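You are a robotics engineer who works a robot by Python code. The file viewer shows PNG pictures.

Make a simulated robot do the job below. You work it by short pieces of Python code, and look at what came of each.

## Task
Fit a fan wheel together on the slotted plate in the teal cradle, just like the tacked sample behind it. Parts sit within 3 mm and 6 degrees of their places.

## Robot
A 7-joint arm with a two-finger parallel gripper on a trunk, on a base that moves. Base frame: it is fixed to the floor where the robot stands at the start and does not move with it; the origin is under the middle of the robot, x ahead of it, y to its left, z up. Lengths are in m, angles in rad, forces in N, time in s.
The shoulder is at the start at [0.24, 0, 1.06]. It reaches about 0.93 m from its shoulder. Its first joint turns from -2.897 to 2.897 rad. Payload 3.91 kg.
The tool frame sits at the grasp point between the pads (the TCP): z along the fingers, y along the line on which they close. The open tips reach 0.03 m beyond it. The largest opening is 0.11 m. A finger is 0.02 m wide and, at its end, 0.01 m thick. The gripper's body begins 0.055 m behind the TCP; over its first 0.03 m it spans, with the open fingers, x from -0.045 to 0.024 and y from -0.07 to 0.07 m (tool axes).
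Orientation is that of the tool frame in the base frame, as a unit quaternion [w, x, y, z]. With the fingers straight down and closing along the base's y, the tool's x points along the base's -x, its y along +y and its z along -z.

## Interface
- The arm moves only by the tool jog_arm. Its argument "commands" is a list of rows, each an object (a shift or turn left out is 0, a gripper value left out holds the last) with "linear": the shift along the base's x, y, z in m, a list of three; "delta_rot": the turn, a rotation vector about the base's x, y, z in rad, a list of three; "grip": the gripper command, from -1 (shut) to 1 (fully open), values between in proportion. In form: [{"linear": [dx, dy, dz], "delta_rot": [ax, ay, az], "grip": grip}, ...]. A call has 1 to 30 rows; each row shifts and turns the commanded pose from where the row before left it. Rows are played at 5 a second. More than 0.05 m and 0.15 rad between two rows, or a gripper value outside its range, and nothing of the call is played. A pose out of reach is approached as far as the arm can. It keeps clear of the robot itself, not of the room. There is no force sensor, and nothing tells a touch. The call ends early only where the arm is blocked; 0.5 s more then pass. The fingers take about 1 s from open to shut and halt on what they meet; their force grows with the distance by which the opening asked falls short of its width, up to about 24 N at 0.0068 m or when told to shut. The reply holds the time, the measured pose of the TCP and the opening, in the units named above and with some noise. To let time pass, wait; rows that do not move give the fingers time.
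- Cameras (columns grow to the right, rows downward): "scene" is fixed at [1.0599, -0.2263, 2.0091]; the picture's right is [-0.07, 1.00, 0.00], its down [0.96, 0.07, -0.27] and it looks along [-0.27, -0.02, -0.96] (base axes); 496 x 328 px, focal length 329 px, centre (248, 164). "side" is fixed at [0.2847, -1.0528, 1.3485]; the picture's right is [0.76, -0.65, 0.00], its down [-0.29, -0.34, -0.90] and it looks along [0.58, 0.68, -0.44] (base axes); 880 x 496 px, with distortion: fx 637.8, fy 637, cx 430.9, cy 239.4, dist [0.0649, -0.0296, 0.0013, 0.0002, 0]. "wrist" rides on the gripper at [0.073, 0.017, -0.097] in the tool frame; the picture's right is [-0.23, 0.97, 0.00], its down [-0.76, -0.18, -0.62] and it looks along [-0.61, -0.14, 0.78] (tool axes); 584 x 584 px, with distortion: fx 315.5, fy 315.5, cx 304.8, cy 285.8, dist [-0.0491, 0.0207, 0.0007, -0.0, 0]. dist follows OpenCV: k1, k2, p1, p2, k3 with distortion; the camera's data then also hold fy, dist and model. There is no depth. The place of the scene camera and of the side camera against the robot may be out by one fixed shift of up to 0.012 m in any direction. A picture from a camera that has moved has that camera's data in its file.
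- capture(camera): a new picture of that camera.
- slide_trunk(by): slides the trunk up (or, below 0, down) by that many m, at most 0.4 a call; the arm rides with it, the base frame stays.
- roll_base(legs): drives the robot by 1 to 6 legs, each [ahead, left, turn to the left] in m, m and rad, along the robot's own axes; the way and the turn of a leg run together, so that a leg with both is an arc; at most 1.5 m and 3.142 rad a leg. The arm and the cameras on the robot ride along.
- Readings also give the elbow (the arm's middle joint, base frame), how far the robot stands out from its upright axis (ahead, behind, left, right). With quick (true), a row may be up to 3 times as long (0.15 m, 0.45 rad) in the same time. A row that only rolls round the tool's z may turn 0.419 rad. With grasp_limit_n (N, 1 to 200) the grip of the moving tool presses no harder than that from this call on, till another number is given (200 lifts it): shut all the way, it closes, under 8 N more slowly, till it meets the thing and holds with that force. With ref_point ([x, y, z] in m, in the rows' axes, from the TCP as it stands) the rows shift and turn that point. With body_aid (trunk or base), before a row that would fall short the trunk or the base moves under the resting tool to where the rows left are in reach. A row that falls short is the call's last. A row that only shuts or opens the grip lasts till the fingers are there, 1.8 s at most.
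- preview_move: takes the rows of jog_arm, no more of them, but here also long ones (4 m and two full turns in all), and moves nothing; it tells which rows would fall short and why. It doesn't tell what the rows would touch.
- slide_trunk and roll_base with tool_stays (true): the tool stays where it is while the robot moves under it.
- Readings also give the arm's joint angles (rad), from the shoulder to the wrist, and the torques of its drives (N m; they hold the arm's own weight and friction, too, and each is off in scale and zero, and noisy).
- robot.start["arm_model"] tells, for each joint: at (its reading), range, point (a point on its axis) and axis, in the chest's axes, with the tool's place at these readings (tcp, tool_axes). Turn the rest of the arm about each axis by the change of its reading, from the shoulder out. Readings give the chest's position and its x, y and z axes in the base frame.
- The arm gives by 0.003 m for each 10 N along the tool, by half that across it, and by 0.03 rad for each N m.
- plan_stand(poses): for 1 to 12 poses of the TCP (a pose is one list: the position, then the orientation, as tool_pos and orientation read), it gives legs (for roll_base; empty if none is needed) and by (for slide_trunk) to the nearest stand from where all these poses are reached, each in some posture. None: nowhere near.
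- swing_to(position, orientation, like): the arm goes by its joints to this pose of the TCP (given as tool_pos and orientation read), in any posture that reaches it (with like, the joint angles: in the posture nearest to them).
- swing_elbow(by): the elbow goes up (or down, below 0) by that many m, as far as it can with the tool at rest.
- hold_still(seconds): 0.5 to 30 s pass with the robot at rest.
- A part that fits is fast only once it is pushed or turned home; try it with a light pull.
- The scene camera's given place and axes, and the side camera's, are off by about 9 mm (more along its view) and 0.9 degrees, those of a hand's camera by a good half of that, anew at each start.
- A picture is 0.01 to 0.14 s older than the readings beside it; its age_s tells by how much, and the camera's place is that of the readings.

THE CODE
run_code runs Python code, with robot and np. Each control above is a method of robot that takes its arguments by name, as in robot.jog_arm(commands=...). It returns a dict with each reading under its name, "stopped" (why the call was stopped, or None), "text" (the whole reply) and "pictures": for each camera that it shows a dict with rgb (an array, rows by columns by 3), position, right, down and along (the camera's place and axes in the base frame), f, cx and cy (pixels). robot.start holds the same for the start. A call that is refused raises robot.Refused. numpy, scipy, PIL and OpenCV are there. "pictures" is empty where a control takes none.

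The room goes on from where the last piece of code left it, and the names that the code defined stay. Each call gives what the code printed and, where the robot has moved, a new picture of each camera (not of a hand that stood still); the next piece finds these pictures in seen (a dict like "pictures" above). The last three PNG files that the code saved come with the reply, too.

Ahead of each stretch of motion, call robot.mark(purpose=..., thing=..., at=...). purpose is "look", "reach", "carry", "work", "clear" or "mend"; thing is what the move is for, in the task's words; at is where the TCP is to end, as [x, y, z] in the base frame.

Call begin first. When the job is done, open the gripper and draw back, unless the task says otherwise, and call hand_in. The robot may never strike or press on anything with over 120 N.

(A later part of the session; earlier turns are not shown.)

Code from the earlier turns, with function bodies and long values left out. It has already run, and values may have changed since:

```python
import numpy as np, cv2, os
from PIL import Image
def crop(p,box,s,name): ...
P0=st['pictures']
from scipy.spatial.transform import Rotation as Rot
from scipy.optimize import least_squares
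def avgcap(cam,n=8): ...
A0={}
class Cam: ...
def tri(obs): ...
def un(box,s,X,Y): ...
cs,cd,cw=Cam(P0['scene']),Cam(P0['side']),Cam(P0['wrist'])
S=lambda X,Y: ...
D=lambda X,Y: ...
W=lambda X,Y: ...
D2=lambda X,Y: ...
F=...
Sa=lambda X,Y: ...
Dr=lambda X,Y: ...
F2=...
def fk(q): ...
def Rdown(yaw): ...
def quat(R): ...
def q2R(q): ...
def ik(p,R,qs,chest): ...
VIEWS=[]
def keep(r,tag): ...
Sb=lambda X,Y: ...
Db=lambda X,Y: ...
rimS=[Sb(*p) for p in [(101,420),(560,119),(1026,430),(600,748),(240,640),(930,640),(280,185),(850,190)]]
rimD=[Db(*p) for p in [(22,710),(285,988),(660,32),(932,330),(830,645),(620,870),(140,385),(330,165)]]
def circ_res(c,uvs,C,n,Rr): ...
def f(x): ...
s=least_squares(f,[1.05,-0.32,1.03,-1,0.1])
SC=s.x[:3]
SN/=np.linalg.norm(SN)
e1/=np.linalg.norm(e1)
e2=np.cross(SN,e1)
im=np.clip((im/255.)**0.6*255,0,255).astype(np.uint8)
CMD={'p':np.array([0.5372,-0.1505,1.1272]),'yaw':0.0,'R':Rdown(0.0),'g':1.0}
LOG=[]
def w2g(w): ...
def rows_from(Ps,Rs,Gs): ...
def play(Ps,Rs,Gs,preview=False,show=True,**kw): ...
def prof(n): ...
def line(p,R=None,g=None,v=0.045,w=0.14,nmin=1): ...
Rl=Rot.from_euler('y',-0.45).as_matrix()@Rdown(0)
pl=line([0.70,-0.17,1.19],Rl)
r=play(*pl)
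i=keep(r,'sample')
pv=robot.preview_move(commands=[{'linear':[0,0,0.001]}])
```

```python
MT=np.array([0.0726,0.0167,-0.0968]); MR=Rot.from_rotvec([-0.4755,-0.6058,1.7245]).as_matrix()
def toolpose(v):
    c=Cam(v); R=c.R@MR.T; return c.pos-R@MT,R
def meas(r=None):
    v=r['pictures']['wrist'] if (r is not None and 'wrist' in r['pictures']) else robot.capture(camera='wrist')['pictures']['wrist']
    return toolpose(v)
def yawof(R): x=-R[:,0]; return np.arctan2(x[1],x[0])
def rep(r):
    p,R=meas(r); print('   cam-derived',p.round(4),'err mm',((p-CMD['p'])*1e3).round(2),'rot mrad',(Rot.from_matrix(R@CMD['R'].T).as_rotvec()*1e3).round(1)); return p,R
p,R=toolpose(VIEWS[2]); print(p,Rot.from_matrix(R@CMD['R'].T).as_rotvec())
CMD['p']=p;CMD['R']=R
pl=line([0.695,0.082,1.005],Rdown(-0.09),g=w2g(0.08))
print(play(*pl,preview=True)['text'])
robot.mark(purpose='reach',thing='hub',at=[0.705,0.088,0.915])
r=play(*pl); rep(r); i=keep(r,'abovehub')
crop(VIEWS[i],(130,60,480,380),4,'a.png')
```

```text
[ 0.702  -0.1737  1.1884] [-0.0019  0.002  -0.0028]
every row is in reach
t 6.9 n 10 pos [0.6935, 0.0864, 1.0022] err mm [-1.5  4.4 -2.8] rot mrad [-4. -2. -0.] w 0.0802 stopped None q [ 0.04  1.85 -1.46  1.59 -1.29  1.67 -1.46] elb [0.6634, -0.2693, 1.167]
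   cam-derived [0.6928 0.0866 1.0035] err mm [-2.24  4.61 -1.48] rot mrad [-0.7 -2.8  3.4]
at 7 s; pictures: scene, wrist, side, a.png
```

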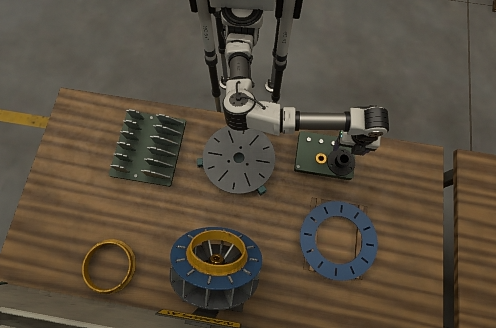

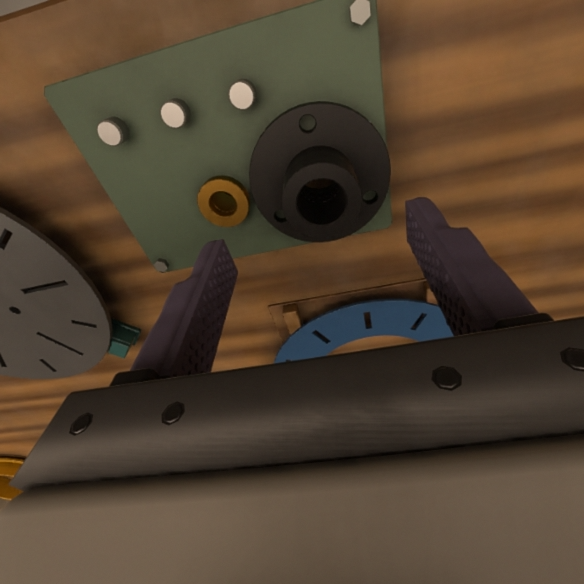

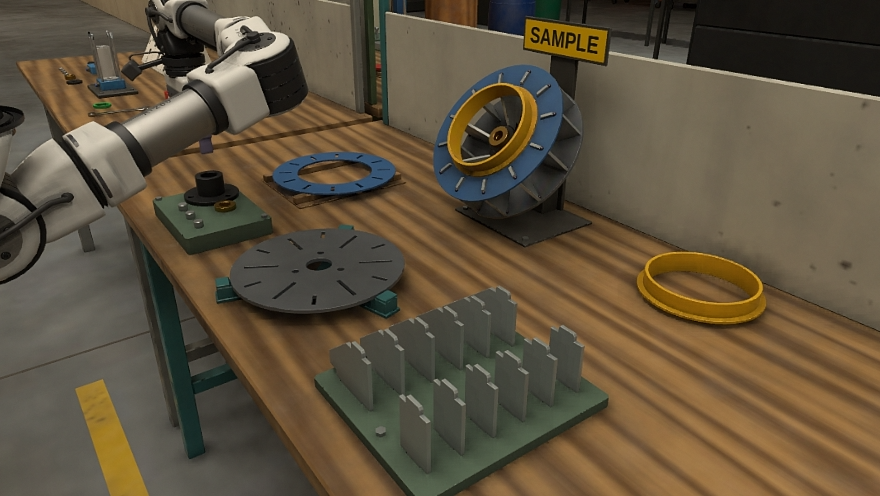

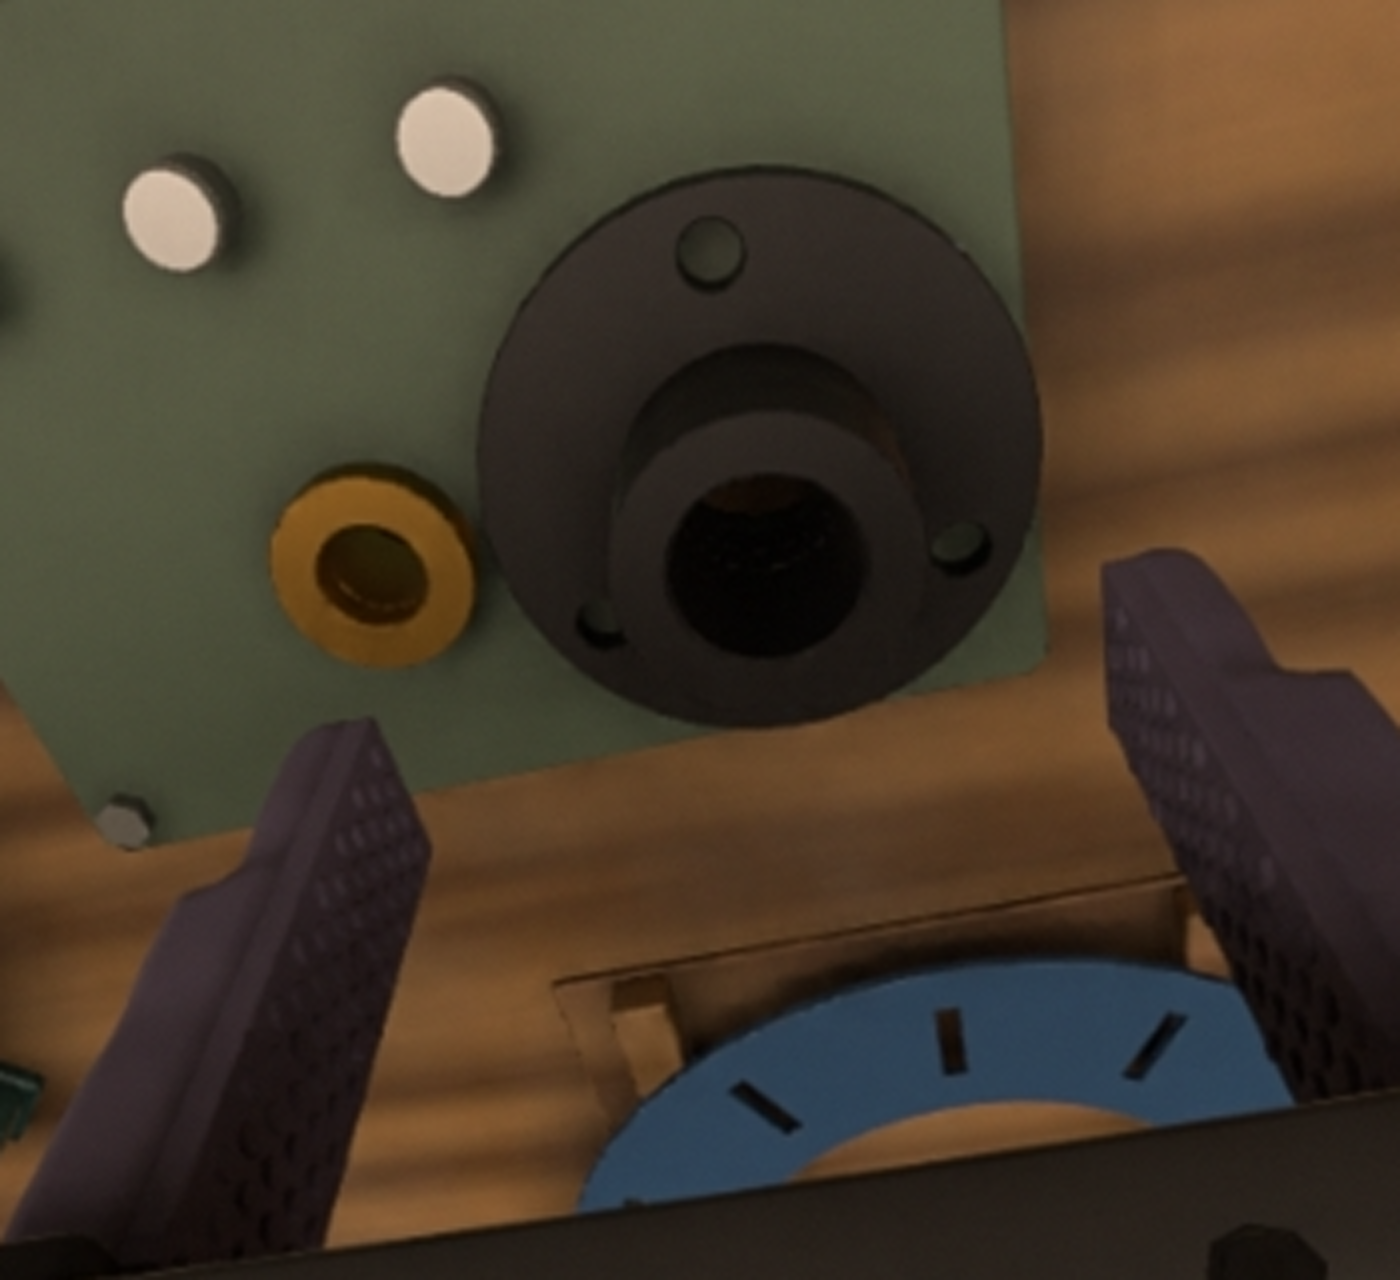

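```python
def avgview(i,n=4):
    v=VIEWS[i]; ims=[v['rgb'].astype(np.float32)]
    for k in range(n-1):
        p=robot.capture(camera='wrist')['pictures']['wrist']
        assert np.abs(p['position']-v['position']).max()<2e-4,(p['position'],v['position'])
        ims.append(p['rgb'].astype(np.float32))
    v['f32']=np.mean(ims,0); v['rgb']=np.clip(v['f32']+.5,0,255).astype(np.uint8)
avgview(3,5)
class PS:
    def __init__(s): s.v={}; s.pr={}
    def add(s,k,val,sig=None):
        s.v[k]=np.atleast_1d(np.array(val,float)).copy()
        if sig is not None: s.pr[k]=(s.v[k].copy(),np.broadcast_to(np.array(sig,float),s.v[k].shape).copy())
    def solve(s,keys,fun,loss='soft_l1',fs=1.0,cov=False):
        idx={};n=0
        for k in keys: idx[k]=slice(n,n+len(s.v[k])); n+=len(s.v[k])
        def f(x):
            for k in keys: s.v[k]=x[idx[k]].copy()
            r=fun(s.v)
            if loss: r=np.sign(r)*fs*np.sqrt(np.log1p((r/fs)**2))
            return np.concatenate([r]+[(s.v[k]-s.pr[k][0])/s.pr[k][1] for k in keys if k in s.pr])
        o=least_squares(f,np.concatenate([s.v[k] for k in keys]),x_scale=1e-3,method='lm',max_nfev=40*n); f(o.x)
        sd=np.sqrt(np.diag(np.linalg.pinv(o.jac.T@o.jac)))
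        s.sd=getattr(s,'sd',{}); s.sd.update({k:sd[idx[k]] for k in keys})
        return o
G=PS()
G.add('mount',np.zeros(6),[.004]*3+[.007]*3); G.add('scene',np.zeros(6),[.01]*3+[.012]*3); G.add('side',np.zeros(6),[.01]*3+[.012]*3)
def rv(x): return cv2.Rodrigues(np.asarray(x,float))[0]
def getcam(i,V=None):
    V=G.v if V is None else V
    if isinstance(i,str):
        c=Cam(P0[i]); c.pos=c.pos+V[i][:3]; c.R=rv(V[i][3:])@c.R; return c
    v=VIEWS[i] if isinstance(i,(int,np.integer)) else i
    if '_t' not in v: v['_t']=toolpose(v)
    p,R=v['_t']
    if not isinstance(i,dict) and 'v%d'%i in V:
        d=V['v%d'%i]; p=p+d[:3]; R=rv(d[3:])@R
    m=V['mount']; return Cam(v,p+R@(MT+m[:3]),R@rv(m[3:])@MR)
def toolcam(V=None):
    V=G.v if V is None else V; m=V['mount']; return Cam(VIEWS[0],MT+m[:3],rv(m[3:])@MR)
W1=lambda X,Y:un((140,150),6,X,Y); W3=lambda X,Y:un((130,60),4,X,Y); a=lambda *x:np.array(x,float)
nm={id(cs):'scene',id(cd):'side',id(cw):0}
OB={k:[(nm[id(c)],uv) for c,uv in o] for k,o in {**F,**F2}.items()}
OB['platec']+=[(1,W1(644,775))];OB['h1']+=[(1,W1(601,642))];OB['h2']+=[(1,W1(530,857)),(2,a(148,35))];OB['h3']+=[(1,W1(802,827)),(2,a(213,20)),(3,a(15,310))]
OB['pin1']+=[(1,a(432,188)),(3,a(110,132))];OB['pin2']+=[(1,a(472,183)),(3,W3(172,218))];OB['pin3']+=[(1,a(514,177)),(3,W3(446,142))]
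OB['bush']+=[(3,W3(372,573))];OB['hubtop']+=[(3,W3(766,565))];OB['bolt1']+=[(3,a(361,11))];OB['bolt2']+=[(1,a(403,265)),(3,W3(125,826))]
OB['samplebush']+=[(2,un((170,190),6,568,629))]
for k,o in OB.items(): G.add('p_'+k,tri([(getcam(c),uv) for c,uv in o])[0])
def fun(V):
    C={c:getcam(c,V) for c in ['scene','side',0,1,2,3]}
    return np.concatenate([(C[c].proj(V['p_'+k])-uv)/0.5 for k,o in OB.items() for c,uv in o])
o=G.solve(['mount','scene','side']+['p_'+k for k in OB],fun,fs=2)
for k in G.v: print(k,G.v[k],(G.sd[k]*1e3).round(1))
for k,ob in OB.items(): print(k,[(c,(getcam(c).proj(G.v['p_'+k])-uv).round(1).tolist()) for c,uv in ob])
def ony(c,uv,y): d=c.ray(uv); return c.pos+d*(y-c.pos[1])/d[1]
for c in [toolcam({'mount':np.zeros(6)}),toolcam()]:
    print([ony(c,W3(*p),y) for p,y in [((372,718),-.04),((432,850),-.04),((1101,567),.04),((1108,720),.04)]],[ony(c,W1(*p),-.055) for p in [(322,574),(421,768)]])
```

```text
mount [-0.002  -0.0011 -0.0002  0.     -0.0045 -0.0033] [3.  3.2 1.2 1.7 2.  1.1]
scene [ 0.0003  0.0049  0.0035  0.0052 -0.0017  0.0044] [6.6 6.1 3.6 5.1 5.9 2.5]
side [-0.0026 -0.0052 -0.0083  0.0046 -0.0005  0.0025] [3.2 4.3 5.1 3.4 5.1 2.4]
p_platec [ 0.7155 -0.2769  0.8693] [3.  3.3 1.8]
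p_h1 [ 0.6769 -0.2732  0.8696] [2.9 3.3 1.6]
p_h2 [ 0.7329 -0.3124  0.8695] [2.9 3.3 1.7]
p_h3 [ 0.7383 -0.2446  0.8696] [2.9 3.3 1.4]
p_pin1 [ 0.6301 -0.0268  0.8832] [3.  3.3 1.4]
p_pin2 [0.6341 0.0176 0.883 ] [3.  3.3 1.4]
p_pin3 [0.6381 0.0629 0.8831] [3.1 3.3 1.5]
p_bush [0.6984 0.0192 0.8803] [3.  3.3 1.6]
p_hubtop [0.7043 0.0923 0.9157] [3.  3.2 1.7]
p_bolt1 [0.622  0.1403 0.8767] [3.1 3.2 1.6]
p_bolt2 [ 0.7355 -0.0616  0.8763] [3.  3.3 1.5]
p_rackbolt [ 0.5802 -0.6228  0.8577] [3.1 3.8 2.7]
p_s1 [ 0.5869 -0.6729  0.9248] [3.  3.8 2.7]
p_s6 [ 0.797  -0.6922  0.9258] [3.2 3.7 2.6]
p_l1 [ 0.5965 -0.5631  0.9255] [3.  3.7 2.5]
p_l6 [ 0.8056 -0.5839  0.9256] [3.1 3.7 2.4]
p_bluec [0.9803 0.0905 0.8574] [3.5 3.8 3. ]
p_yellowtop [ 1.1299 -0.6809  0.871 ] [3.6 3.9 3.2]
p_samplebush [ 1.0726 -0.309   1.0129] [3.1 3.3 2.3]
p_traycornerbot [ 0.7431 -0.0681  0.8388] [3.2 3.7 2. ]
platec [('scene', [-0.1, -0.0]), ('side', [-0.3, 0.3]), (1, [0.1, 0.4])]
h1 [('scene', [0.1, 0.1]), ('side', [-0.0, 0.1]), (0, [-0.1, 0.1]), (1, [0.1, -0.0])]
h2 [('scene', [-0.1, 0.2]), ('side', [0.2, -0.0]), (0, [-0.0, 0.1]), (1, [0.2, 0.3]), (2, [-0.0, -0.3])]
h3 [('scene', [-0.1, -0.0]), ('side', [-0.0, -0.0]), (1, [0.1, -0.1]), (2, [0.1, 0.4]), (3, [-0.2, -0.5])]
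pin1 [('scene', [0.1, -0.0]), ('side', [-0.2, -0.1]), (0, [0.2, -0.1]), (1, [-0.1, -0.4]), (3, [-0.0, 0.3])]
pin2 [('scene', [0.0, 0.1]), ('side', [0.2, -0.0]), (0, [-0.2, -0.2]), (1, [0.2, -0.3]), (3, [-0.0, 0.2])]
pin3 [('scene', [-0.1, -0.0]), ('side', [-0.0, 0.1]), (0, [0.1, 0.2]), (1, [-0.2, 0.6]), (3, [0.0, -0.3])]
bush [('scene', [-0.0, -0.1]), ('side', [-0.1, 0.0]), (0, [-0.2, -0.0]), (3, [0.1, 0.0])]
hubtop [('scene', [0.0, -0.3]), ('side', [-0.3, 0.2]), (0, [0.0, -0.2]), (3, [0.0, 0.2])]
bolt1 [('scene', [-0.1, 0.0]), ('side', [0.3, -0.2]), (0, [0.6, -0.1]), (3, [-0.2, -0.1])]
bolt2 [('scene', [0.0, 0.3]), ('side', [0.1, -0.3]), (0, [0.3, 0.1]), (1, [-0.2, -0.1]), (3, [-0.1, -0.2])]
rackbolt [('scene', [-0.3, 0.3]), ('side', [-0.1, -0.0])]
s1 [('scene', [0.1, -0.1]), ('side', [0.0, 0.0])]
s6 [('scene', [-0.1, 0.1]), ('side', [-0.0, 0.0])]
l1 [('scene', [0.3, -0.3]), ('side', [0.1, 0.0])]
l6 [('scene', [0.2, -0.1]), ('side', [0.1, -0.0])]
bluec [('scene', [0.1, -0.1]), ('side', [0.1, 0.0])]
yellowtop [('scene', [-0.0, 0.0]), ('side', [-0.0, 0.0])]
samplebush [('scene', [-0.1, 0.2]), ('side', [-0.1, -0.1]), (2, [-0.1, -0.1])]
traycornerbot [('scene', [0.0, -0.1]), ('side', [0.0, 0.0])]
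[array([ 0.0068, -0.04  ,  0.0358]), array([-0.0135, -0.04  ,  0.0359]), array([0.021 , 0.04  , 0.0068]), array([0.0053, 0.04  , 0.0067])] [array([ 0.0074, -0.055 ,  0.035 ]), array([-0.0126, -0.055 ,  0.0346])]
[array([ 0.0052, -0.04  ,  0.0332]), array([-0.015 , -0.04  ,  0.0334]), array([0.0164, 0.04  , 0.0107]), array([0.0003, 0.04  , 0.0102])] [array([ 0.0055, -0.055 ,  0.0328]), array([-0.0144, -0.055 ,  0.0324])]
at 7 s; pictures: none, as the robot has not moved
```

```python
def gam(im,g=0.6): return np.clip((im/255.)**g*255,0,255).astype(np.uint8)
def tile(items,s,name,g=0.6):
    out=[]
    for im,(x0,y0,x1,y1) in items:
        im=im['rgb'] if isinstance(im,dict) else im
        out.append(gam(cv2.resize(im[y0:y1,x0:x1],None,fx=s,fy=s,interpolation=cv2.INTER_CUBIC),g))
    Image.fromarray(np.concatenate(out,1)).save(name)
tile([(VIEWS[3],(190,230,250,300)),(VIEWS[3],(395,188,455,258))],12,'a.png')
tile([(A0['wrist'],(160,235,220,305)),(A0['wrist'],(430,182,490,252))],12,'b.png')
```

```text
at 7 s; pictures: a.png, b.png
```

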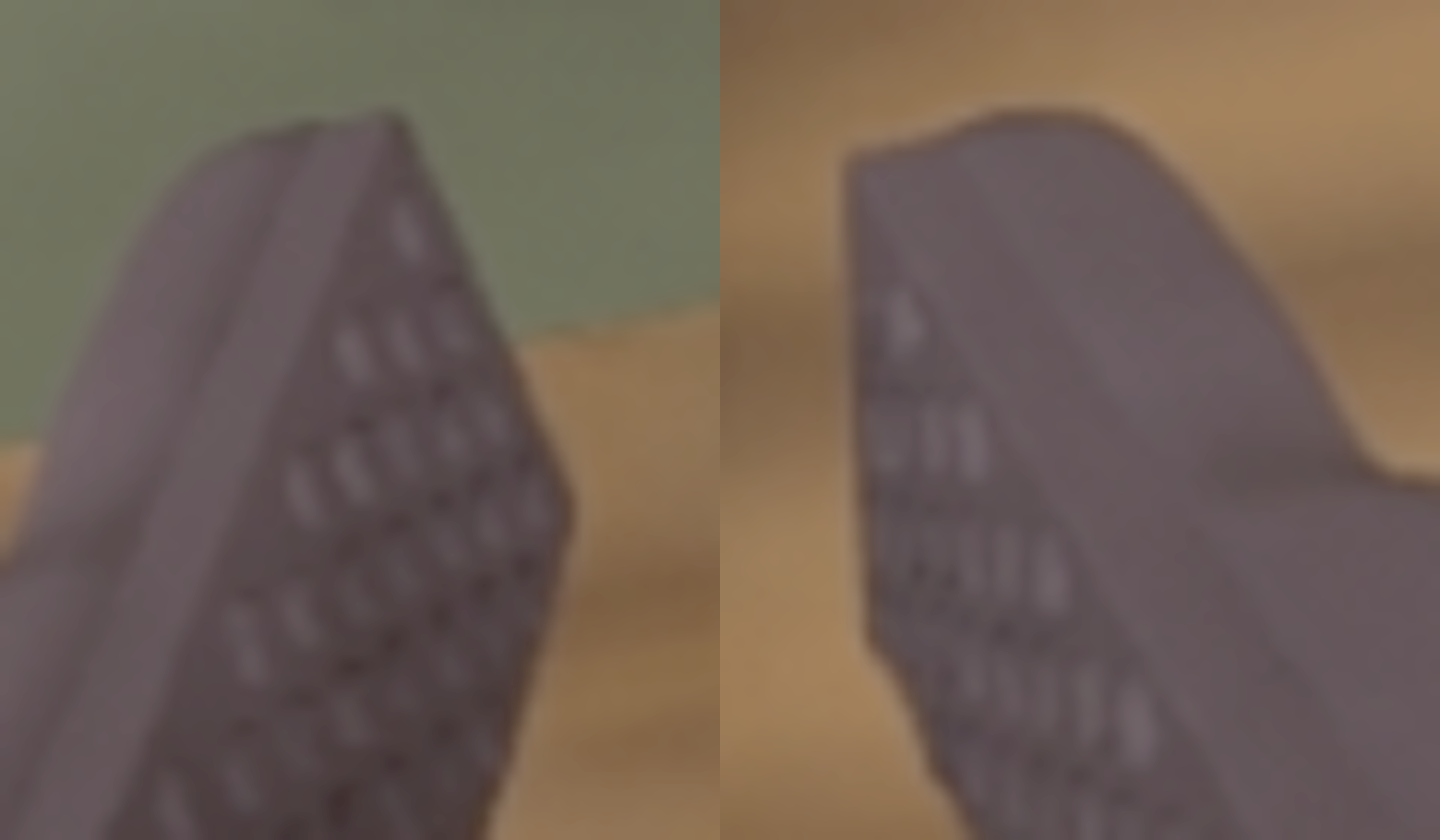

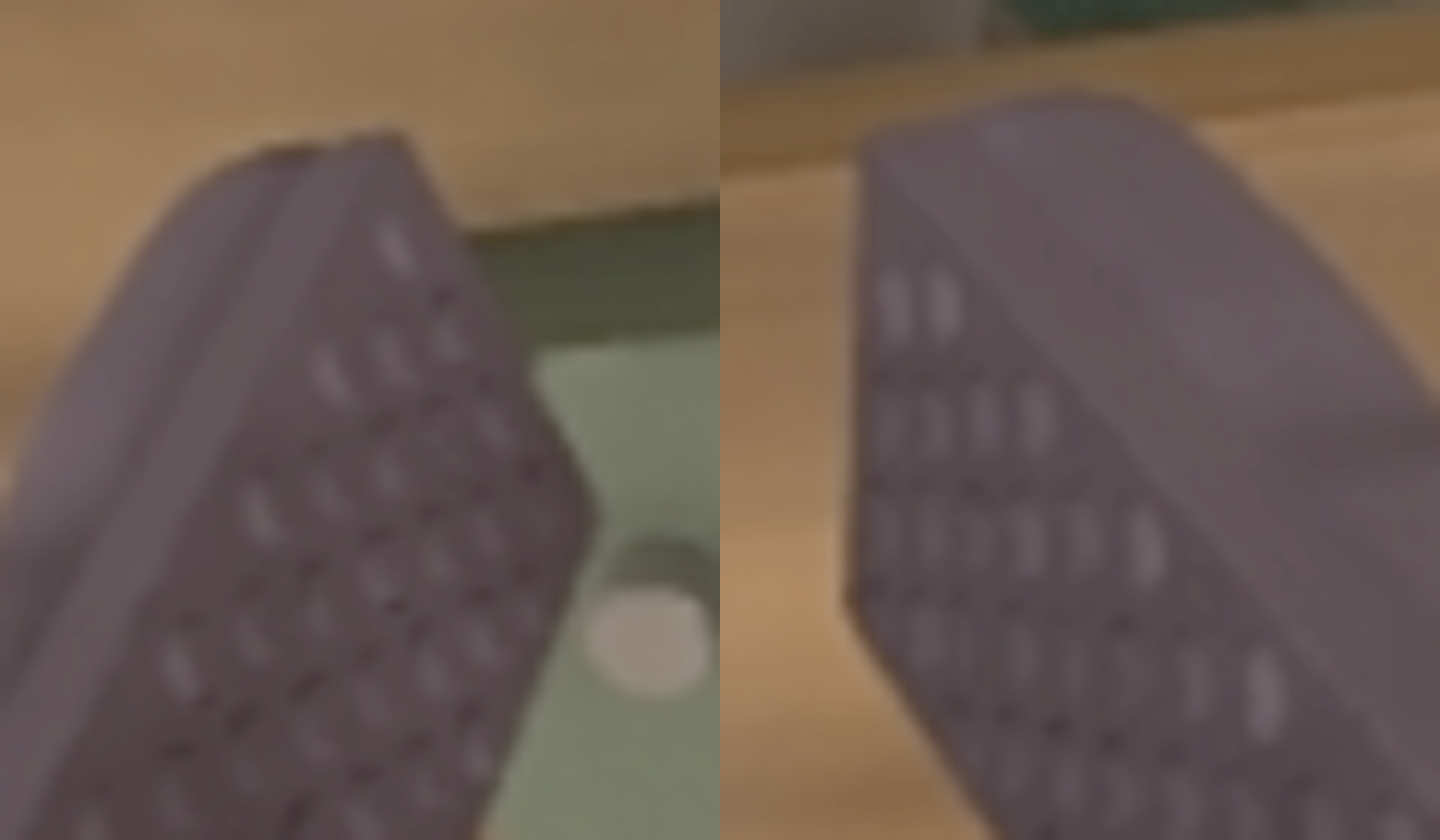

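```python
FC=[(+1,-1,.0801,un((190,230),12,402,110)),(-1,-1,.0801,un((190,230),12,577,505)),(+1,1,.0801,un((395,188),12,123,155)),(-1,1,.0801,un((395,188),12,147,645)),
    (+1,-1,.11,un((160,235),12,403,131)),(-1,-1,.11,un((160,235),12,603,518)),(+1,1,.11,un((430,182),12,136,142)),(-1,1,.11,un((430,182),12,122,605))]
G.add('fing',[0.009,0.0,0.030],[.002,.001,.001])
def fingres(V):
    c=toolcam(V); f=V['fing']
    return np.concatenate([(c.proj(np.array([sx*f[0],sy*(w/2+f[1]),f[2]]))-uv)/0.4 for sx,sy,w,uv in FC])
o=G.solve(['mount','scene','side','fing']+['p_'+k for k in OB],lambda V:np.r_[fun(V),fingres(V)],fs=2)
for k in G.v: print(k,G.v[k],(G.sd[k]*1e3).round(1))
print(fingres(G.v)*.4)
```

```text
mount [-0.0001 -0.0044  0.0004 -0.0007 -0.0031 -0.0033] [0.5 0.2 0.8 1.4 1.6 0.8]
scene [-0.0002  0.0026  0.002   0.0048 -0.      0.0048] [6.5 5.7 3.3 5.  5.7 2.4]
side [-0.0037 -0.0084 -0.0085  0.0047  0.0017  0.0028] [2.9 3.  5.  3.4 4.6 2.3]
p_platec [ 0.7131 -0.2799  0.8683] [1.  0.7 1.4]
p_h1 [ 0.6744 -0.2762  0.8685] [0.9 0.7 1.3]
p_h2 [ 0.7307 -0.3153  0.8683] [0.9 0.7 1.3]
p_h3 [ 0.7359 -0.2475  0.8686] [0.8 0.6 1. ]
p_pin1 [ 0.6276 -0.0297  0.8823] [0.5 0.5 1. ]
p_pin2 [0.6317 0.0147 0.8822] [0.5 0.4 1.1]
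p_pin3 [0.6356 0.0599 0.8823] [0.5 0.4 1.2]
p_bush [0.696  0.0163 0.8793] [0.6 0.5 1.3]
p_hubtop [0.702  0.0894 0.9147] [0.7 0.3 1.4]
p_bolt1 [0.6195 0.1375 0.8759] [0.5 0.4 1.3]
p_bolt2 [ 0.733  -0.0645  0.8753] [0.7 0.6 1.1]
p_rackbolt [ 0.5779 -0.6258  0.857 ] [1.8 2.1 2.5]
p_s1 [ 0.5847 -0.676   0.924 ] [1.9 2.  2.5]
p_s6 [ 0.7949 -0.6952  0.9246] [2.1 1.9 2.3]
p_l1 [ 0.5943 -0.5661  0.9247] [1.7 1.9 2.3]
p_l6 [ 0.8034 -0.5869  0.9243] [1.9 1.8 2. ]
p_bluec [0.9778 0.0878 0.8558] [1.6 2.  2.6]
p_yellowtop [ 1.1277 -0.6838  0.869 ] [2.6 2.2 2.5]
p_samplebush [ 1.0705 -0.3118  1.011 ] [1.8 1.  1.5]
p_traycornerbot [ 0.7406 -0.071   0.8377] [1.2 1.8 1.7]
fing [0.0097 0.001  0.0295] [0.1 0.3 0.8]
[-0.1503 -0.0061  0.1043  0.1699  0.1765  0.2681 -0.2887 -1.8829 -0.0474 -0.3304  0.0331 -0.474   0.1372  0.0677 -0.0373  1.182 ]
at 7 s; pictures: none, as the robot has not moved
```

```python
from scipy import ndimage as ndi
def circ(c,r,n=48,a0=0,a1=2*np.pi):
    t=a0+(np.arange(n)+.5)/n*(a1-a0); u=np.stack([np.cos(t),np.sin(t),0*t],1)
    return np.array(c)+r*u, np.stack([-u[:,1],u[:,0],0*t],1)
def seg(p,q,n,m=0.15):
    p=np.array(p,float);q=np.array(q,float); t=np.linspace(m,1-m,n)[:,None] if n>1 else np.array([[.5]]); d=q-p
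    return p+d*t,np.tile(d/np.linalg.norm(d),(n,1))
def cat(L): return np.concatenate([l[0] for l in L]),np.concatenate([l[1] for l in L])
def slot(c,ang,r0,r1,w,n):
    u=np.array([np.cos(ang),np.sin(ang),0]);v=np.array([-u[1],u[0],0]);c=np.array(c)
    A,B,C_,D_=c+u*r0-v*w/2,c+u*r1-v*w/2,c+u*r1+v*w/2,c+u*r0+v*w/2
    return [seg(A,B,n),seg(B,C_,1),seg(C_,D_,n),seg(D_,A,1)]
def m_plate(V):
    x,y,z,ps=V['plate']; R_,rc,pcd,rh,l0,l1,s0,s1,w=V['platedim']; c=a(x,y,z)
    L=[circ(c,rc,16)]
    for k in range(3): t=ps+k*2*np.pi/3; L.append(circ(c+pcd*a(np.cos(t),np.sin(t),0),rh,8))
    for k in range(12): L+=slot(c,ps+k*np.pi/6,*((s0,s1,w,3) if k%2==0 else (l0,l1,w,6)))
    L.append(circ(c,R_,72))
    return cat(L)
def m_blue(V):
    x,y,z,ps=V['blue']; Ro,Ri,s0,s1,w=V['bluedim']; c=a(x,y,z); L=[]
    for k in range(12): L+=slot(c,ps+k*np.pi/6,s0,s1,w,3)
    L+=[circ(c,Ro,60),circ(c,Ri,40)]
    return cat(L)
def hubloc(V):
    Rf,Rb,Ri,pcd,rh,h=V['hubdim']; L=[circ(a(0,0,0),Rf,40),circ(a(0,0,h),Rb,24),circ(a(0,0,h),Ri,24)]
    for k in range(3): t=k*2*np.pi/3; L.append(circ(pcd*a(np.cos(t),np.sin(t),0),rh,12))
    return cat(L)
def Rz(t): return np.array([[np.cos(t),-np.sin(t),0],[np.sin(t),np.cos(t),0],[0,0,1.]])
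def m_hub(V):
    P,T=hubloc(V); R=Rz(V['hub'][3]); return P@R.T+V['hub'][:3],T@R.T
def m_pin(k): return lambda V: circ(a(*V['pin%d'%k],V['pindim'][0]),V['pindim'][1],20)
def m_bush(V): return cat([circ(V['bush'],V['bushdim'][0],28),circ(V['bush'],V['bushdim'][1],20)])
def img(i):
    v=A0[i] if isinstance(i,str) else (VIEWS[i] if not isinstance(i,dict) else i)
    return v.get('f32',v['rgb'].astype(np.float32))
def handmask(w,fingers=True):
    m=np.zeros((584,584),np.uint8)
    cv2.fillPoly(m,[np.array([[0,486],[50,410],[66,386],[584,312],[584,584],[0,584]])],1)
    c=toolcam()
    for sy in ((-1,1) if fingers else ()):
        for (t,z0,z1,hw) in [(0.012,0.031,0.0,.0115),(0.021,0.012,-0.056,.0145)]:
            pts=np.array([[sx*hw,sy*(w/2+y),z] for sx in(-1,1) for y in(0,t) for z in(z0,z1)])
            cv2.fillConvexPoly(m,cv2.convexHull(c.proj(pts).round().astype(np.int32)),1)
    return cv2.dilate(m,np.ones((5,5),np.uint8))
def getmask(i):
    if isinstance(i,str): return np.zeros(A0[i]['rgb'].shape[:2],np.uint8)
    v=VIEWS[i] if not isinstance(i,dict) else i
    if 'mask' not in v: v['mask']=handmask(v['width'])
    return v['mask']
def findedges(im,c,P,T,rng=3,mask=None,thr=2.0,sig=None):
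    uv=c.proj(P); t=c.proj(P+T*1e-4)-uv; t/=np.linalg.norm(t,axis=1)[:,None]+1e-12; n=np.stack([t[:,1],-t[:,0]],1)
    H,W_=im.shape[:2]; cam=(P-c.pos)@c.R
    ok=(cam[:,2]>0.02)&(np.hypot(cam[:,0],cam[:,1])<1.6*cam[:,2])&(uv[:,0]>rng+2)&(uv[:,0]<W_-rng-3)&(uv[:,1]>rng+2)&(uv[:,1]<H-rng-3)
    if mask is not None: ok[ok]&=mask[uv[ok,1].round().astype(int),uv[ok,0].round().astype(int)]==0
    s=np.arange(-rng-1,rng+1.01,0.25); idx=np.where(ok)[0]
    pts=uv[idx,None,None]+n[idx,None,None]*s[None,:,None,None]+t[idx,None,None]*np.array([-.7,0,.7])[None,None,:,None]
    prof_=np.stack([ndi.map_coordinates(im[...,k],[pts[...,1],pts[...,0]],order=1,mode='nearest').mean(-1) for k in range(3)],-1)
    g=np.linalg.norm(ndi.gaussian_filter1d(prof_,2.0,axis=1,order=1),axis=-1)*4
    oi=[];oq=[];og=[]
    sig=rng if sig is None else sig
    for j,i in enumerate(idx):
        gg=g[j]; pk=np.where((gg[1:-1]>gg[:-2])&(gg[1:-1]>=gg[2:]))[0]+1; pk=pk[np.abs(s[pk])<=rng]
        if not len(pk): continue
        k=pk[np.argmax(gg[pk]*np.exp(-.5*(s[pk]/sig)**2))]
        if gg[k]<thr: continue
        d=s[k]+.25*.5*(gg[k-1]-gg[k+1])/(gg[k-1]-2*gg[k]+gg[k+1])
        oi.append(i);oq.append(uv[i]+n[i]*d);og.append(gg[k])
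    oi=np.array(oi,int)
    return oi,np.array(oq).reshape(-1,2),n[oi],np.array(og)
def measure(pairs,rng,thr=2.0):
    M=[]
    for pr in pairs:
        i,mod=pr[:2]
        P,T=mod(G.v); oi,q,n,g=findedges(img(i),getcam(i),P,T,rng,getmask(i),thr)
        if len(pr)>2: k=pr[2](G.v,getcam(i),P)[oi]; oi,q,n=oi[k],q[k],n[k]
        M.append((i,mod,oi,q,n))
    return M
def edgeres(M,V,s=0.3,split=False):
    cc={};mm={};out=[]
    for i,mod,oi,q,n in M:
        key=i if not isinstance(i,dict) else id(i)
        if key not in cc: cc[key]=getcam(i,V)
        if mod not in mm: mm[mod]=mod(V)[0]
        out.append(((cc[key].proj(mm[mod][oi])-q)*n).sum(1)/s)
    return out if split else np.concatenate(out)
def overlay(i,mods,box,s,name,M=None,g=0.7):
    im=np.clip(img(i),0,255).astype(np.uint8); x0,y0,x1,y1=box
    o=gam(cv2.resize(im[y0:y1,x0:x1],None,fx=s,fy=s,interpolation=cv2.INTER_CUBIC),g); c=getcam(i)
    for mod in mods:
        P=mod(G.v)[0]; P=P[((P-c.pos)@c.R)[:,2]>0.02]
        for p in (c.proj(P)-[x0,y0]+.5)*s-.5:
            if np.abs(p).max()<5000: cv2.circle(o,(int(round(p[0]*16)),int(round(p[1]*16))),24,(255,40,40),-1,cv2.LINE_AA,4)
    if name: Image.fromarray(o).save(name)
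    return o
v=G.v; h1=v['p_h1']-v['p_platec']
G.add('plate',[*v['p_platec'],np.arctan2(h1[1],h1[0])]); G.add('platedim',[.13,.02,.0392,.0048,.062,.112,.088,.112,.006],.003)
c3=getcam(3); zf=0.879
hh=[c3.onz(W3(*p),zf) for p in [(711,253),(604,622),(960,547)]]; print(hh,np.mean(hh,0))
h=hh[0]-np.mean(hh,0)
G.add('hub',[.702,.0894,zf,np.arctan2(h[1],h[0])]); G.add('hubdim',[.05,.0245,.015,.039,.0052,.0355],.003)
for k in (1,2,3): G.add('pin%d'%k,v['p_pin%d'%k][:2])
G.add('pindim',[.8823,.008]); G.add('bush',v['p_bush']); G.add('bushdim',[.02,.0105])
MP={k:m_pin(k) for k in (1,2,3)}
bs=[getcam('scene').onz(Sa(*p),0.856) for p in [(1126,475),(1104,727),(991,577),(1240,620)]]; print(bs); d=bs[0]-bs[1]
G.add('blue',[*np.mean(bs,0),np.arctan2(d[1],d[0])]); G.add('bluedim',[.13,.08,.093,.118,.007],.003)
overlay(3,[m_hub,m_bush,m_blue,m_plate]+list(MP.values()),(0,60,480,390),3,'a.png')
overlay(1,[m_plate],(140,170,360,350),6,'b.png')
overlay(2,[m_plate,m_blue],(0,0,584,210),3,'c.png')
```

```text
[array([0.6636, 0.0929, 0.879 ]), array([0.7189, 0.0537, 0.879 ]), array([0.7249, 0.1213, 0.879 ])] [0.7025 0.0893 0.879 ]
[array([0.8697, 0.0962, 0.856 ]), array([1.0828, 0.0776, 0.856 ]), array([ 0.9669, -0.02  ,  0.856 ]), array([0.9866, 0.1934, 0.856 ])]
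at 7 s; pictures: a.png, b.png, c.png
```

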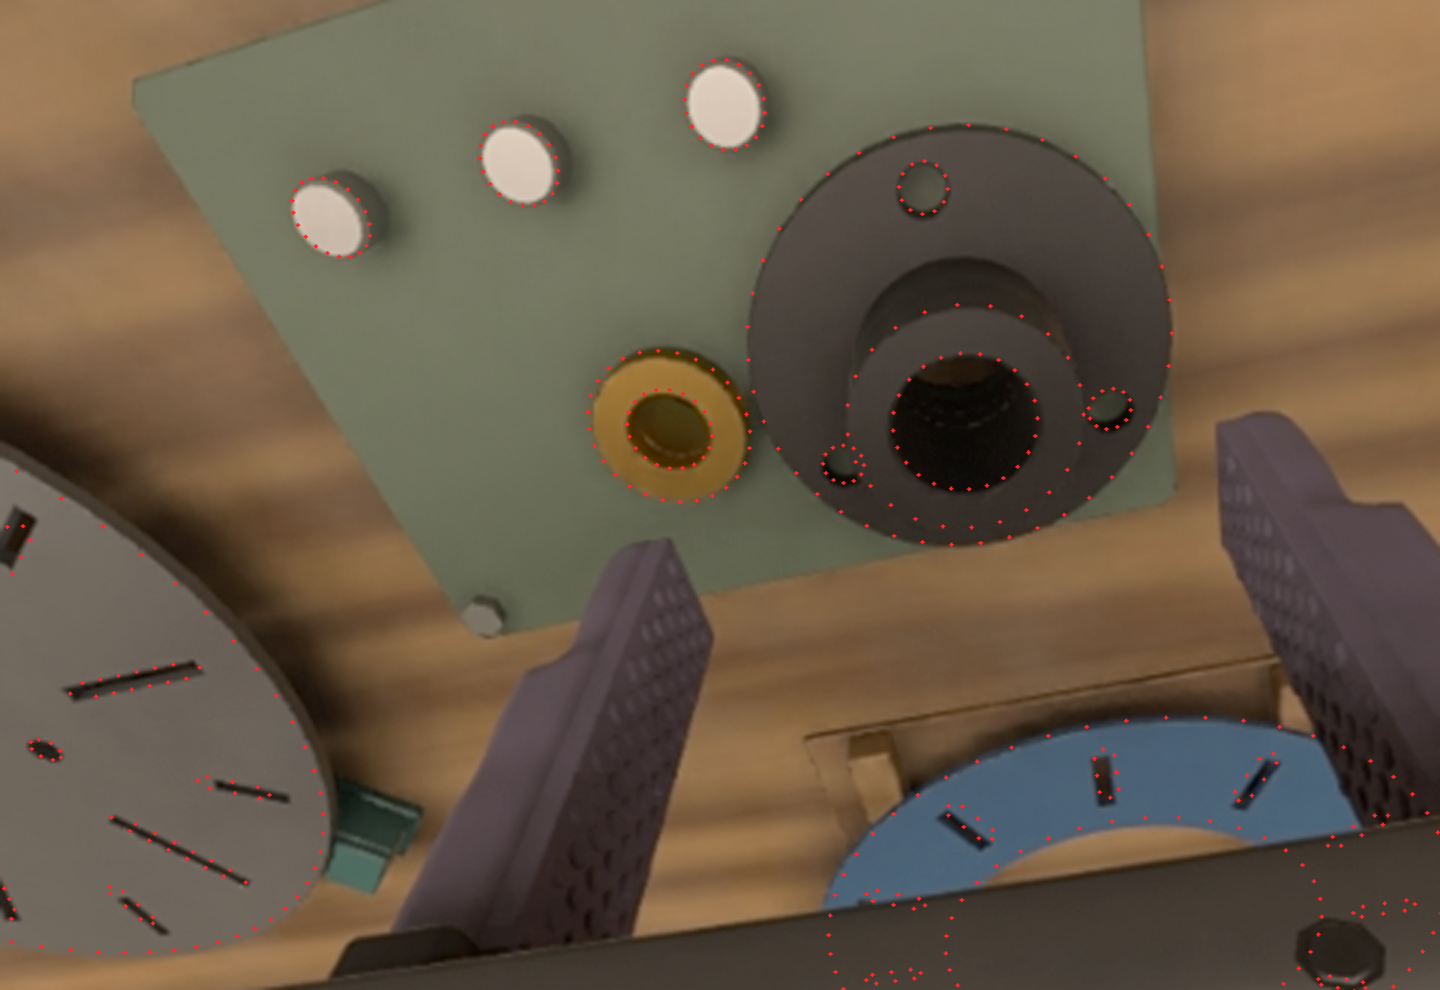

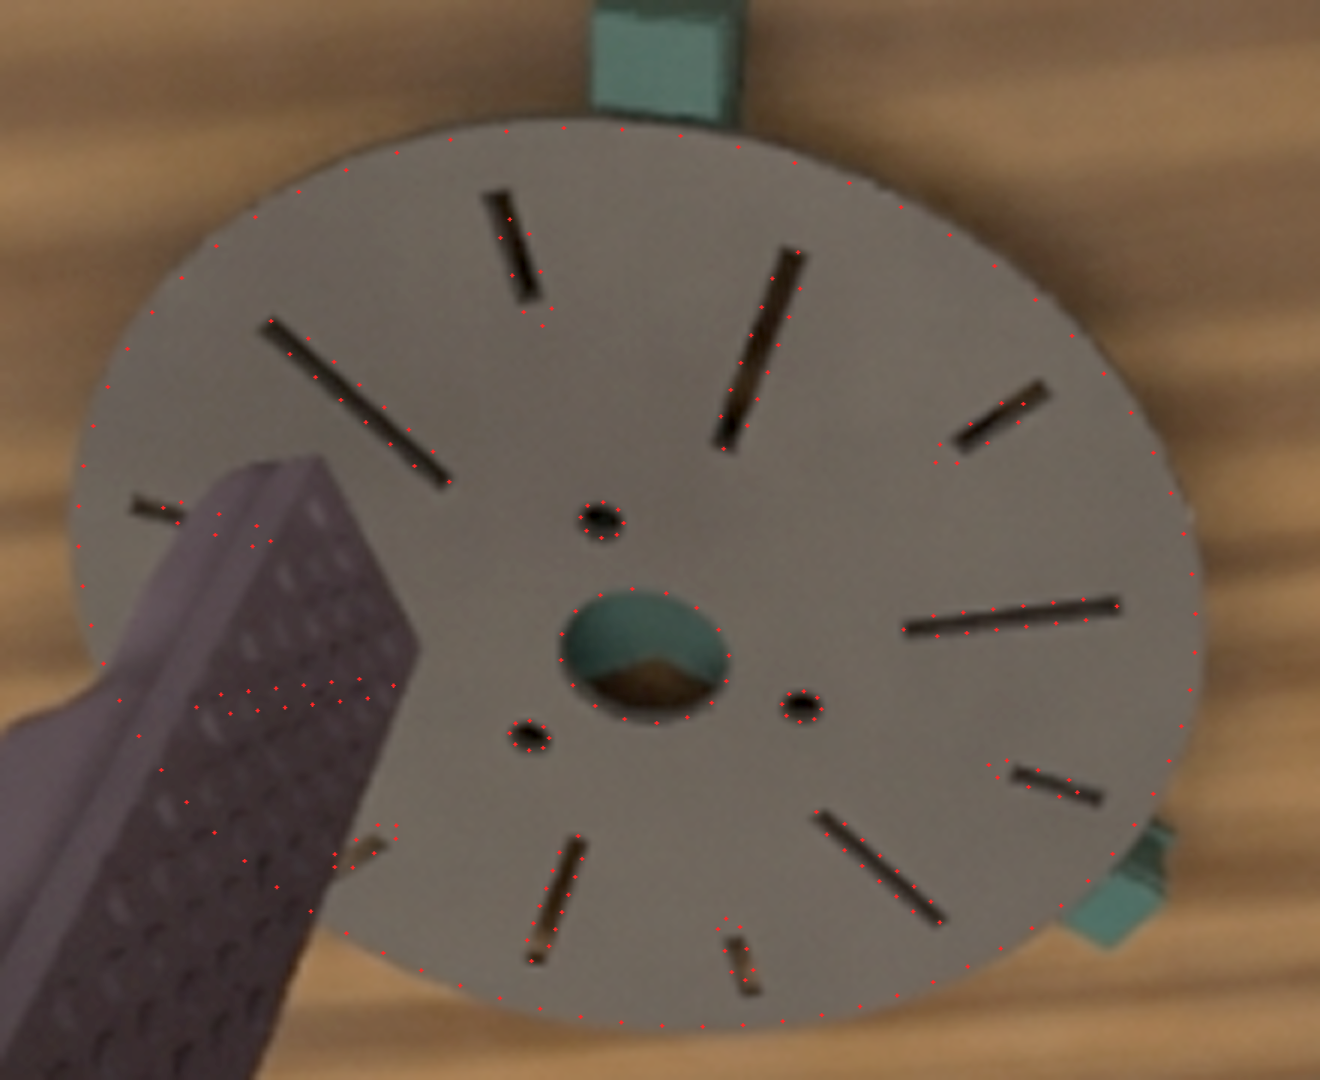

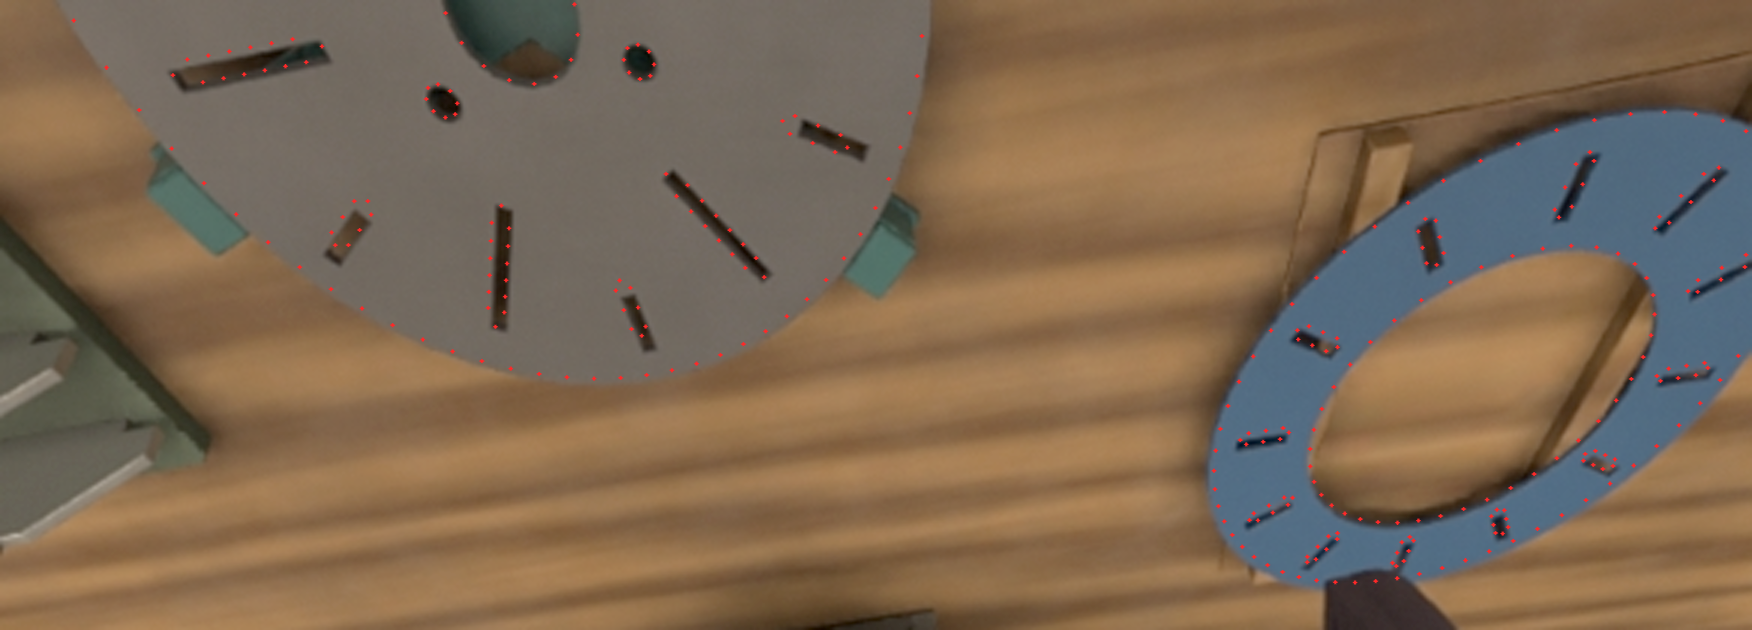

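```python
G.add('platedim',[.1312,.02,.0392,.0048,.0615,.113,.094,.118,.006],.003)
G.v['plate'][3]-=0.008; G.v['blue'][0]+=0.001; G.v['pindim'][1]=.0075; G.v['bushdim'][:]=[.0192,.0102]
def far(center):
    return None
PAIRS=[(i,m_plate) for i in ['scene','side',0,1,2,3]]+[(i,m_blue) for i in ['scene','side',1,2,3]]+[(i,m_hub) for i in [0,3]]+[(i,m_bush) for i in [0,3]]+[(i,MP[k]) for i in [0,1,3] for k in (1,2,3)]
KEYS=['mount','scene','side','fing','plate','platedim','blue','bluedim','hub','hubdim','pin1','pin2','pin3','pindim','bush','bushdim']
FC=[f for k,f in enumerate(FC) if k not in(3,)]
for rng in (2.5,1.5,1.2):
    M=measure(PAIRS,rng); o=G.solve(KEYS,lambda V:np.r_[edgeres(M,V),fingres(V)],fs=1.5)
for k in KEYS: print(k,G.v[k].round(5).tolist(),(G.sd[k]*1e3).round(2))
for m,r_ in zip(M,edgeres(M,G.v,1,True)): print(m[0],m[1].__name__,len(r_),np.median(np.abs(r_)).round(2),end=' | ')
for i in range(4): G.add('v%d'%i,np.zeros(6),[.0007]*3+[.002]*3)
o=G.solve(KEYS+['v%d'%i for i in range(4)],lambda V:np.r_[edgeres(M,V),fingres(V)],fs=1.5)
print()
for k in KEYS+['v%d'%i for i in range(4)]: print(k,G.v[k].round(5).tolist(),(G.sd[k]*1e3).round(2))
for m,r_ in zip(M,edgeres(M,G.v,1,True)): print(m[0],m[1].__name__,len(r_),np.median(np.abs(r_)).round(2),end=' | ')
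```

```text
mount [-0.00133, -0.00433, 2e-05, 0.00079, -0.00377, -0.00304] [0.26 0.08 0.15 0.2  0.28 0.15]
scene [0.00786, 0.00249, 0.00131, 0.0044, 0.0059, 0.00548] [3.3  2.96 1.04 2.48 2.85 0.57]
side [-0.0042, -0.00587, -0.01, 0.00362, -0.0033, 0.00178] [0.47 0.58 0.68 0.48 0.47 0.34]
fing [0.00931, 0.00021, 0.02715] [0.11 0.18 0.52]
plate [0.715, -0.28036, 0.86959, 3.05326] [0.23 0.12 0.19 0.33]
platedim [0.13211, 0.0201, 0.0391, 0.00496, 0.06182, 0.11274, 0.09389, 0.11869, 0.00562] [0.04 0.07 0.08 0.05 0.11 0.11 0.12 0.12 0.05]
blue [0.97761, 0.08439, 0.86113, 3.05376] [0.28 0.14 0.25 0.52]
bluedim [0.13252, 0.08029, 0.09348, 0.11952, 0.00646] [0.08 0.08 0.13 0.13 0.09]
hub [0.70308, 0.08889, 0.8814, 3.04766] [0.26 0.11 0.3  1.63]
hubdim [0.04984, 0.0244, 0.01518, 0.03947, 0.00492, 0.03582] [0.06 0.06 0.05 0.07 0.05 0.13]
pin1 [0.6292, -0.03088] [0.24 0.14]
pin2 [0.63317, 0.01425] [0.24 0.12]
pin3 [0.63718, 0.05935] [0.24 0.11]
pindim [0.88368, 0.00711] [0.2  0.02]
bush [0.69765, 0.01576, 0.88073] [0.27 0.17 0.37]
bushdim [0.0188, 0.01018] [0.05 0.06]
scene m_plate 244 0.09 | side m_plate 243 0.1 | 0 m_plate 77 0.18 | 1 m_plate 200 0.12 | 2 m_plate 126 0.11 | 3 m_plate 89 0.19 | scene m_blue 196 0.1 | side m_blue 194 0.17 | 1 m_blue 13 0.25 | 2 m_blue 164 0.13 | 3 m_blue 42 0.1 | 0 m_hub 116 0.23 | 3 m_hub 116 0.26 | 0 m_bush 48 0.27 | 3 m_bush 48 0.17 | 0 <lambda> 10 0.52 | 0 <lambda> 20 0.26 | 0 <lambda> 20 0.29 | 1 <lambda> 16 0.15 | 1 <lambda> 10 0.15 | 1 <lambda> 18 0.19 | 3 <lambda> 20 0.07 | 3 <lambda> 20 0.05 | 3 <lambda> 20 0.06 | 
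mount [-0.00044, -0.00404, 0.0005, 0.00034, -0.00192, -0.0009] [0.54 0.24 1.14 1.07 1.15 1.4 ]
scene [0.00686, 0.00238, -0.00172, 0.00418, 0.00713, 0.00363] [3.57 3.07 2.1  2.51 2.87 1.61]
side [-0.00698, -0.00344, -0.01115, 0.00326, -0.00322, -0.0001] [1.78 2.31 1.32 0.52 0.5  1.54]
fing [0.00952, 0.00093, 0.0295] [0.12 0.37 0.9 ]
plate [0.71302, -0.27999, 0.86879, 3.05195] [0.95 0.68 1.39 1.51]
platedim [0.13192, 0.02005, 0.03904, 0.00494, 0.06178, 0.11258, 0.09375, 0.11854, 0.00561] [0.27 0.08 0.11 0.05 0.17 0.26 0.22 0.27 0.05]
blue [0.97592, 0.08365, 0.86021, 3.05125] [1.24 0.69 1.42 1.62]
bluedim [0.13225, 0.08013, 0.0933, 0.11928, 0.00645] [0.28 0.18 0.23 0.27 0.09]
hub [0.7019, 0.0887, 0.88053, 3.04582] [0.84 0.44 1.4  2.19]
hubdim [0.04982, 0.02442, 0.01516, 0.03945, 0.00493, 0.03597] [0.13 0.08 0.06 0.12 0.05 0.16]
pin1 [0.62781, -0.03076] [0.76 0.4 ]
pin2 [0.63184, 0.01428] [0.76 0.4 ]
pin3 [0.63594, 0.05931] [0.77 0.41]
pindim [0.88318, 0.0071] [1.37 0.03]
bush [0.69624, 0.01568, 0.88009] [0.83 0.43 1.41]
bushdim [0.01877, 0.01015] [0.07 0.07]
v0 [-0.0001, 0.0003, 0.00065, 0.00025, -0.00067, 0.00017] [0.54 0.51 0.47 1.12 1.33 1.04]
v1 [0.00032, 0.00012, -0.0003, -3e-05, 0.00022, 0.00118] [0.44 0.48 0.43 1.16 1.22 1.01]
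v2 [-0.00039, 0.00024, -2e-05, -0.00159, -0.00015, -0.00074] [0.53 0.49 0.45 1.02 1.22 1.1 ]
v3 [0.00017, -0.00066, -0.00027, 0.00059, 0.00033, 0.0003] [0.47 0.45 0.43 1.09 1.21 1.05]
scene m_plate 244 0.09 | side m_plate 243 0.1 | 0 m_plate 77 0.09 | 1 m_plate 200 0.13 | 2 m_plate 126 0.12 | 3 m_plate 89 0.15 | scene m_blue 196 0.1 | side m_blue 194 0.16 | 1 m_blue 13 0.15 | 2 m_blue 164 0.14 | 3 m_blue 42 0.11 | 0 m_hub 116 0.18 | 3 m_hub 116 0.2 | 0 m_bush 48 0.27 | 3 m_bush 48 0.16 | 0 <lambda> 10 0.36 | 0 <lambda> 20 0.22 | 0 <lambda> 20 0.27 | 1 <lambda> 16 0.18 | 1 <lambda> 10 0.11 | 1 <lambda> 18 0.15 | 3 <lambda> 20 0.09 | 3 <lambda> 20 0.06 | 3 <lambda> 20 0.05 |
at 7 s; pictures: none, as the robot has not moved
```

```python
for i in range(4): G.add('v%d'%i,np.zeros(6),[.0002]*3+[.0005]*3)
o=G.solve(KEYS+['v%d'%i for i in range(4)],lambda V:np.r_[edgeres(M,V),fingres(V)],fs=1.5)
print(G.v['hub'],G.v['mount'],G.v['plate'],G.v['fing'])
def rebase(r=None):
    p,R=meas(r); CMD['p']=p; CMD['R']=R
rebase()
hx,hy=G.v['hub'][:2]
r=play(*line([hx,hy,0.920],Rdown(-0.092),g=w2g(0.07),v=0.025)); rep(r); i=keep(r,'athub'); avgview(i,3)
overlay(i,[m_hub,m_bush]+list(MP.values()),(100,60,500,390),3,'a.png')
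```

```text
[0.7019 0.0889 0.8805 3.0473] [-0.0006 -0.0042  0.0004  0.0006 -0.002  -0.0027] [ 0.7136 -0.28    0.8689  3.0534] [0.0095 0.0008 0.0291]
t 8.6 n 6 pos [0.7024, 0.0884, 0.9221] err mm [ 0.5 -0.5  2.1] rot mrad [ 2. -2. -6.] w 0.0701 stopped None q [ 0.04  1.75 -1.57  1.63 -1.4   1.56 -1.46] elb [0.6742, -0.276, 1.1262]
   cam-derived [0.7033 0.0871 0.9215] err mm [ 1.37 -1.8   1.49] rot mrad [ 7.6 -2.4 -5.3]
at 9 s; pictures: scene, wrist, side, a.png
```

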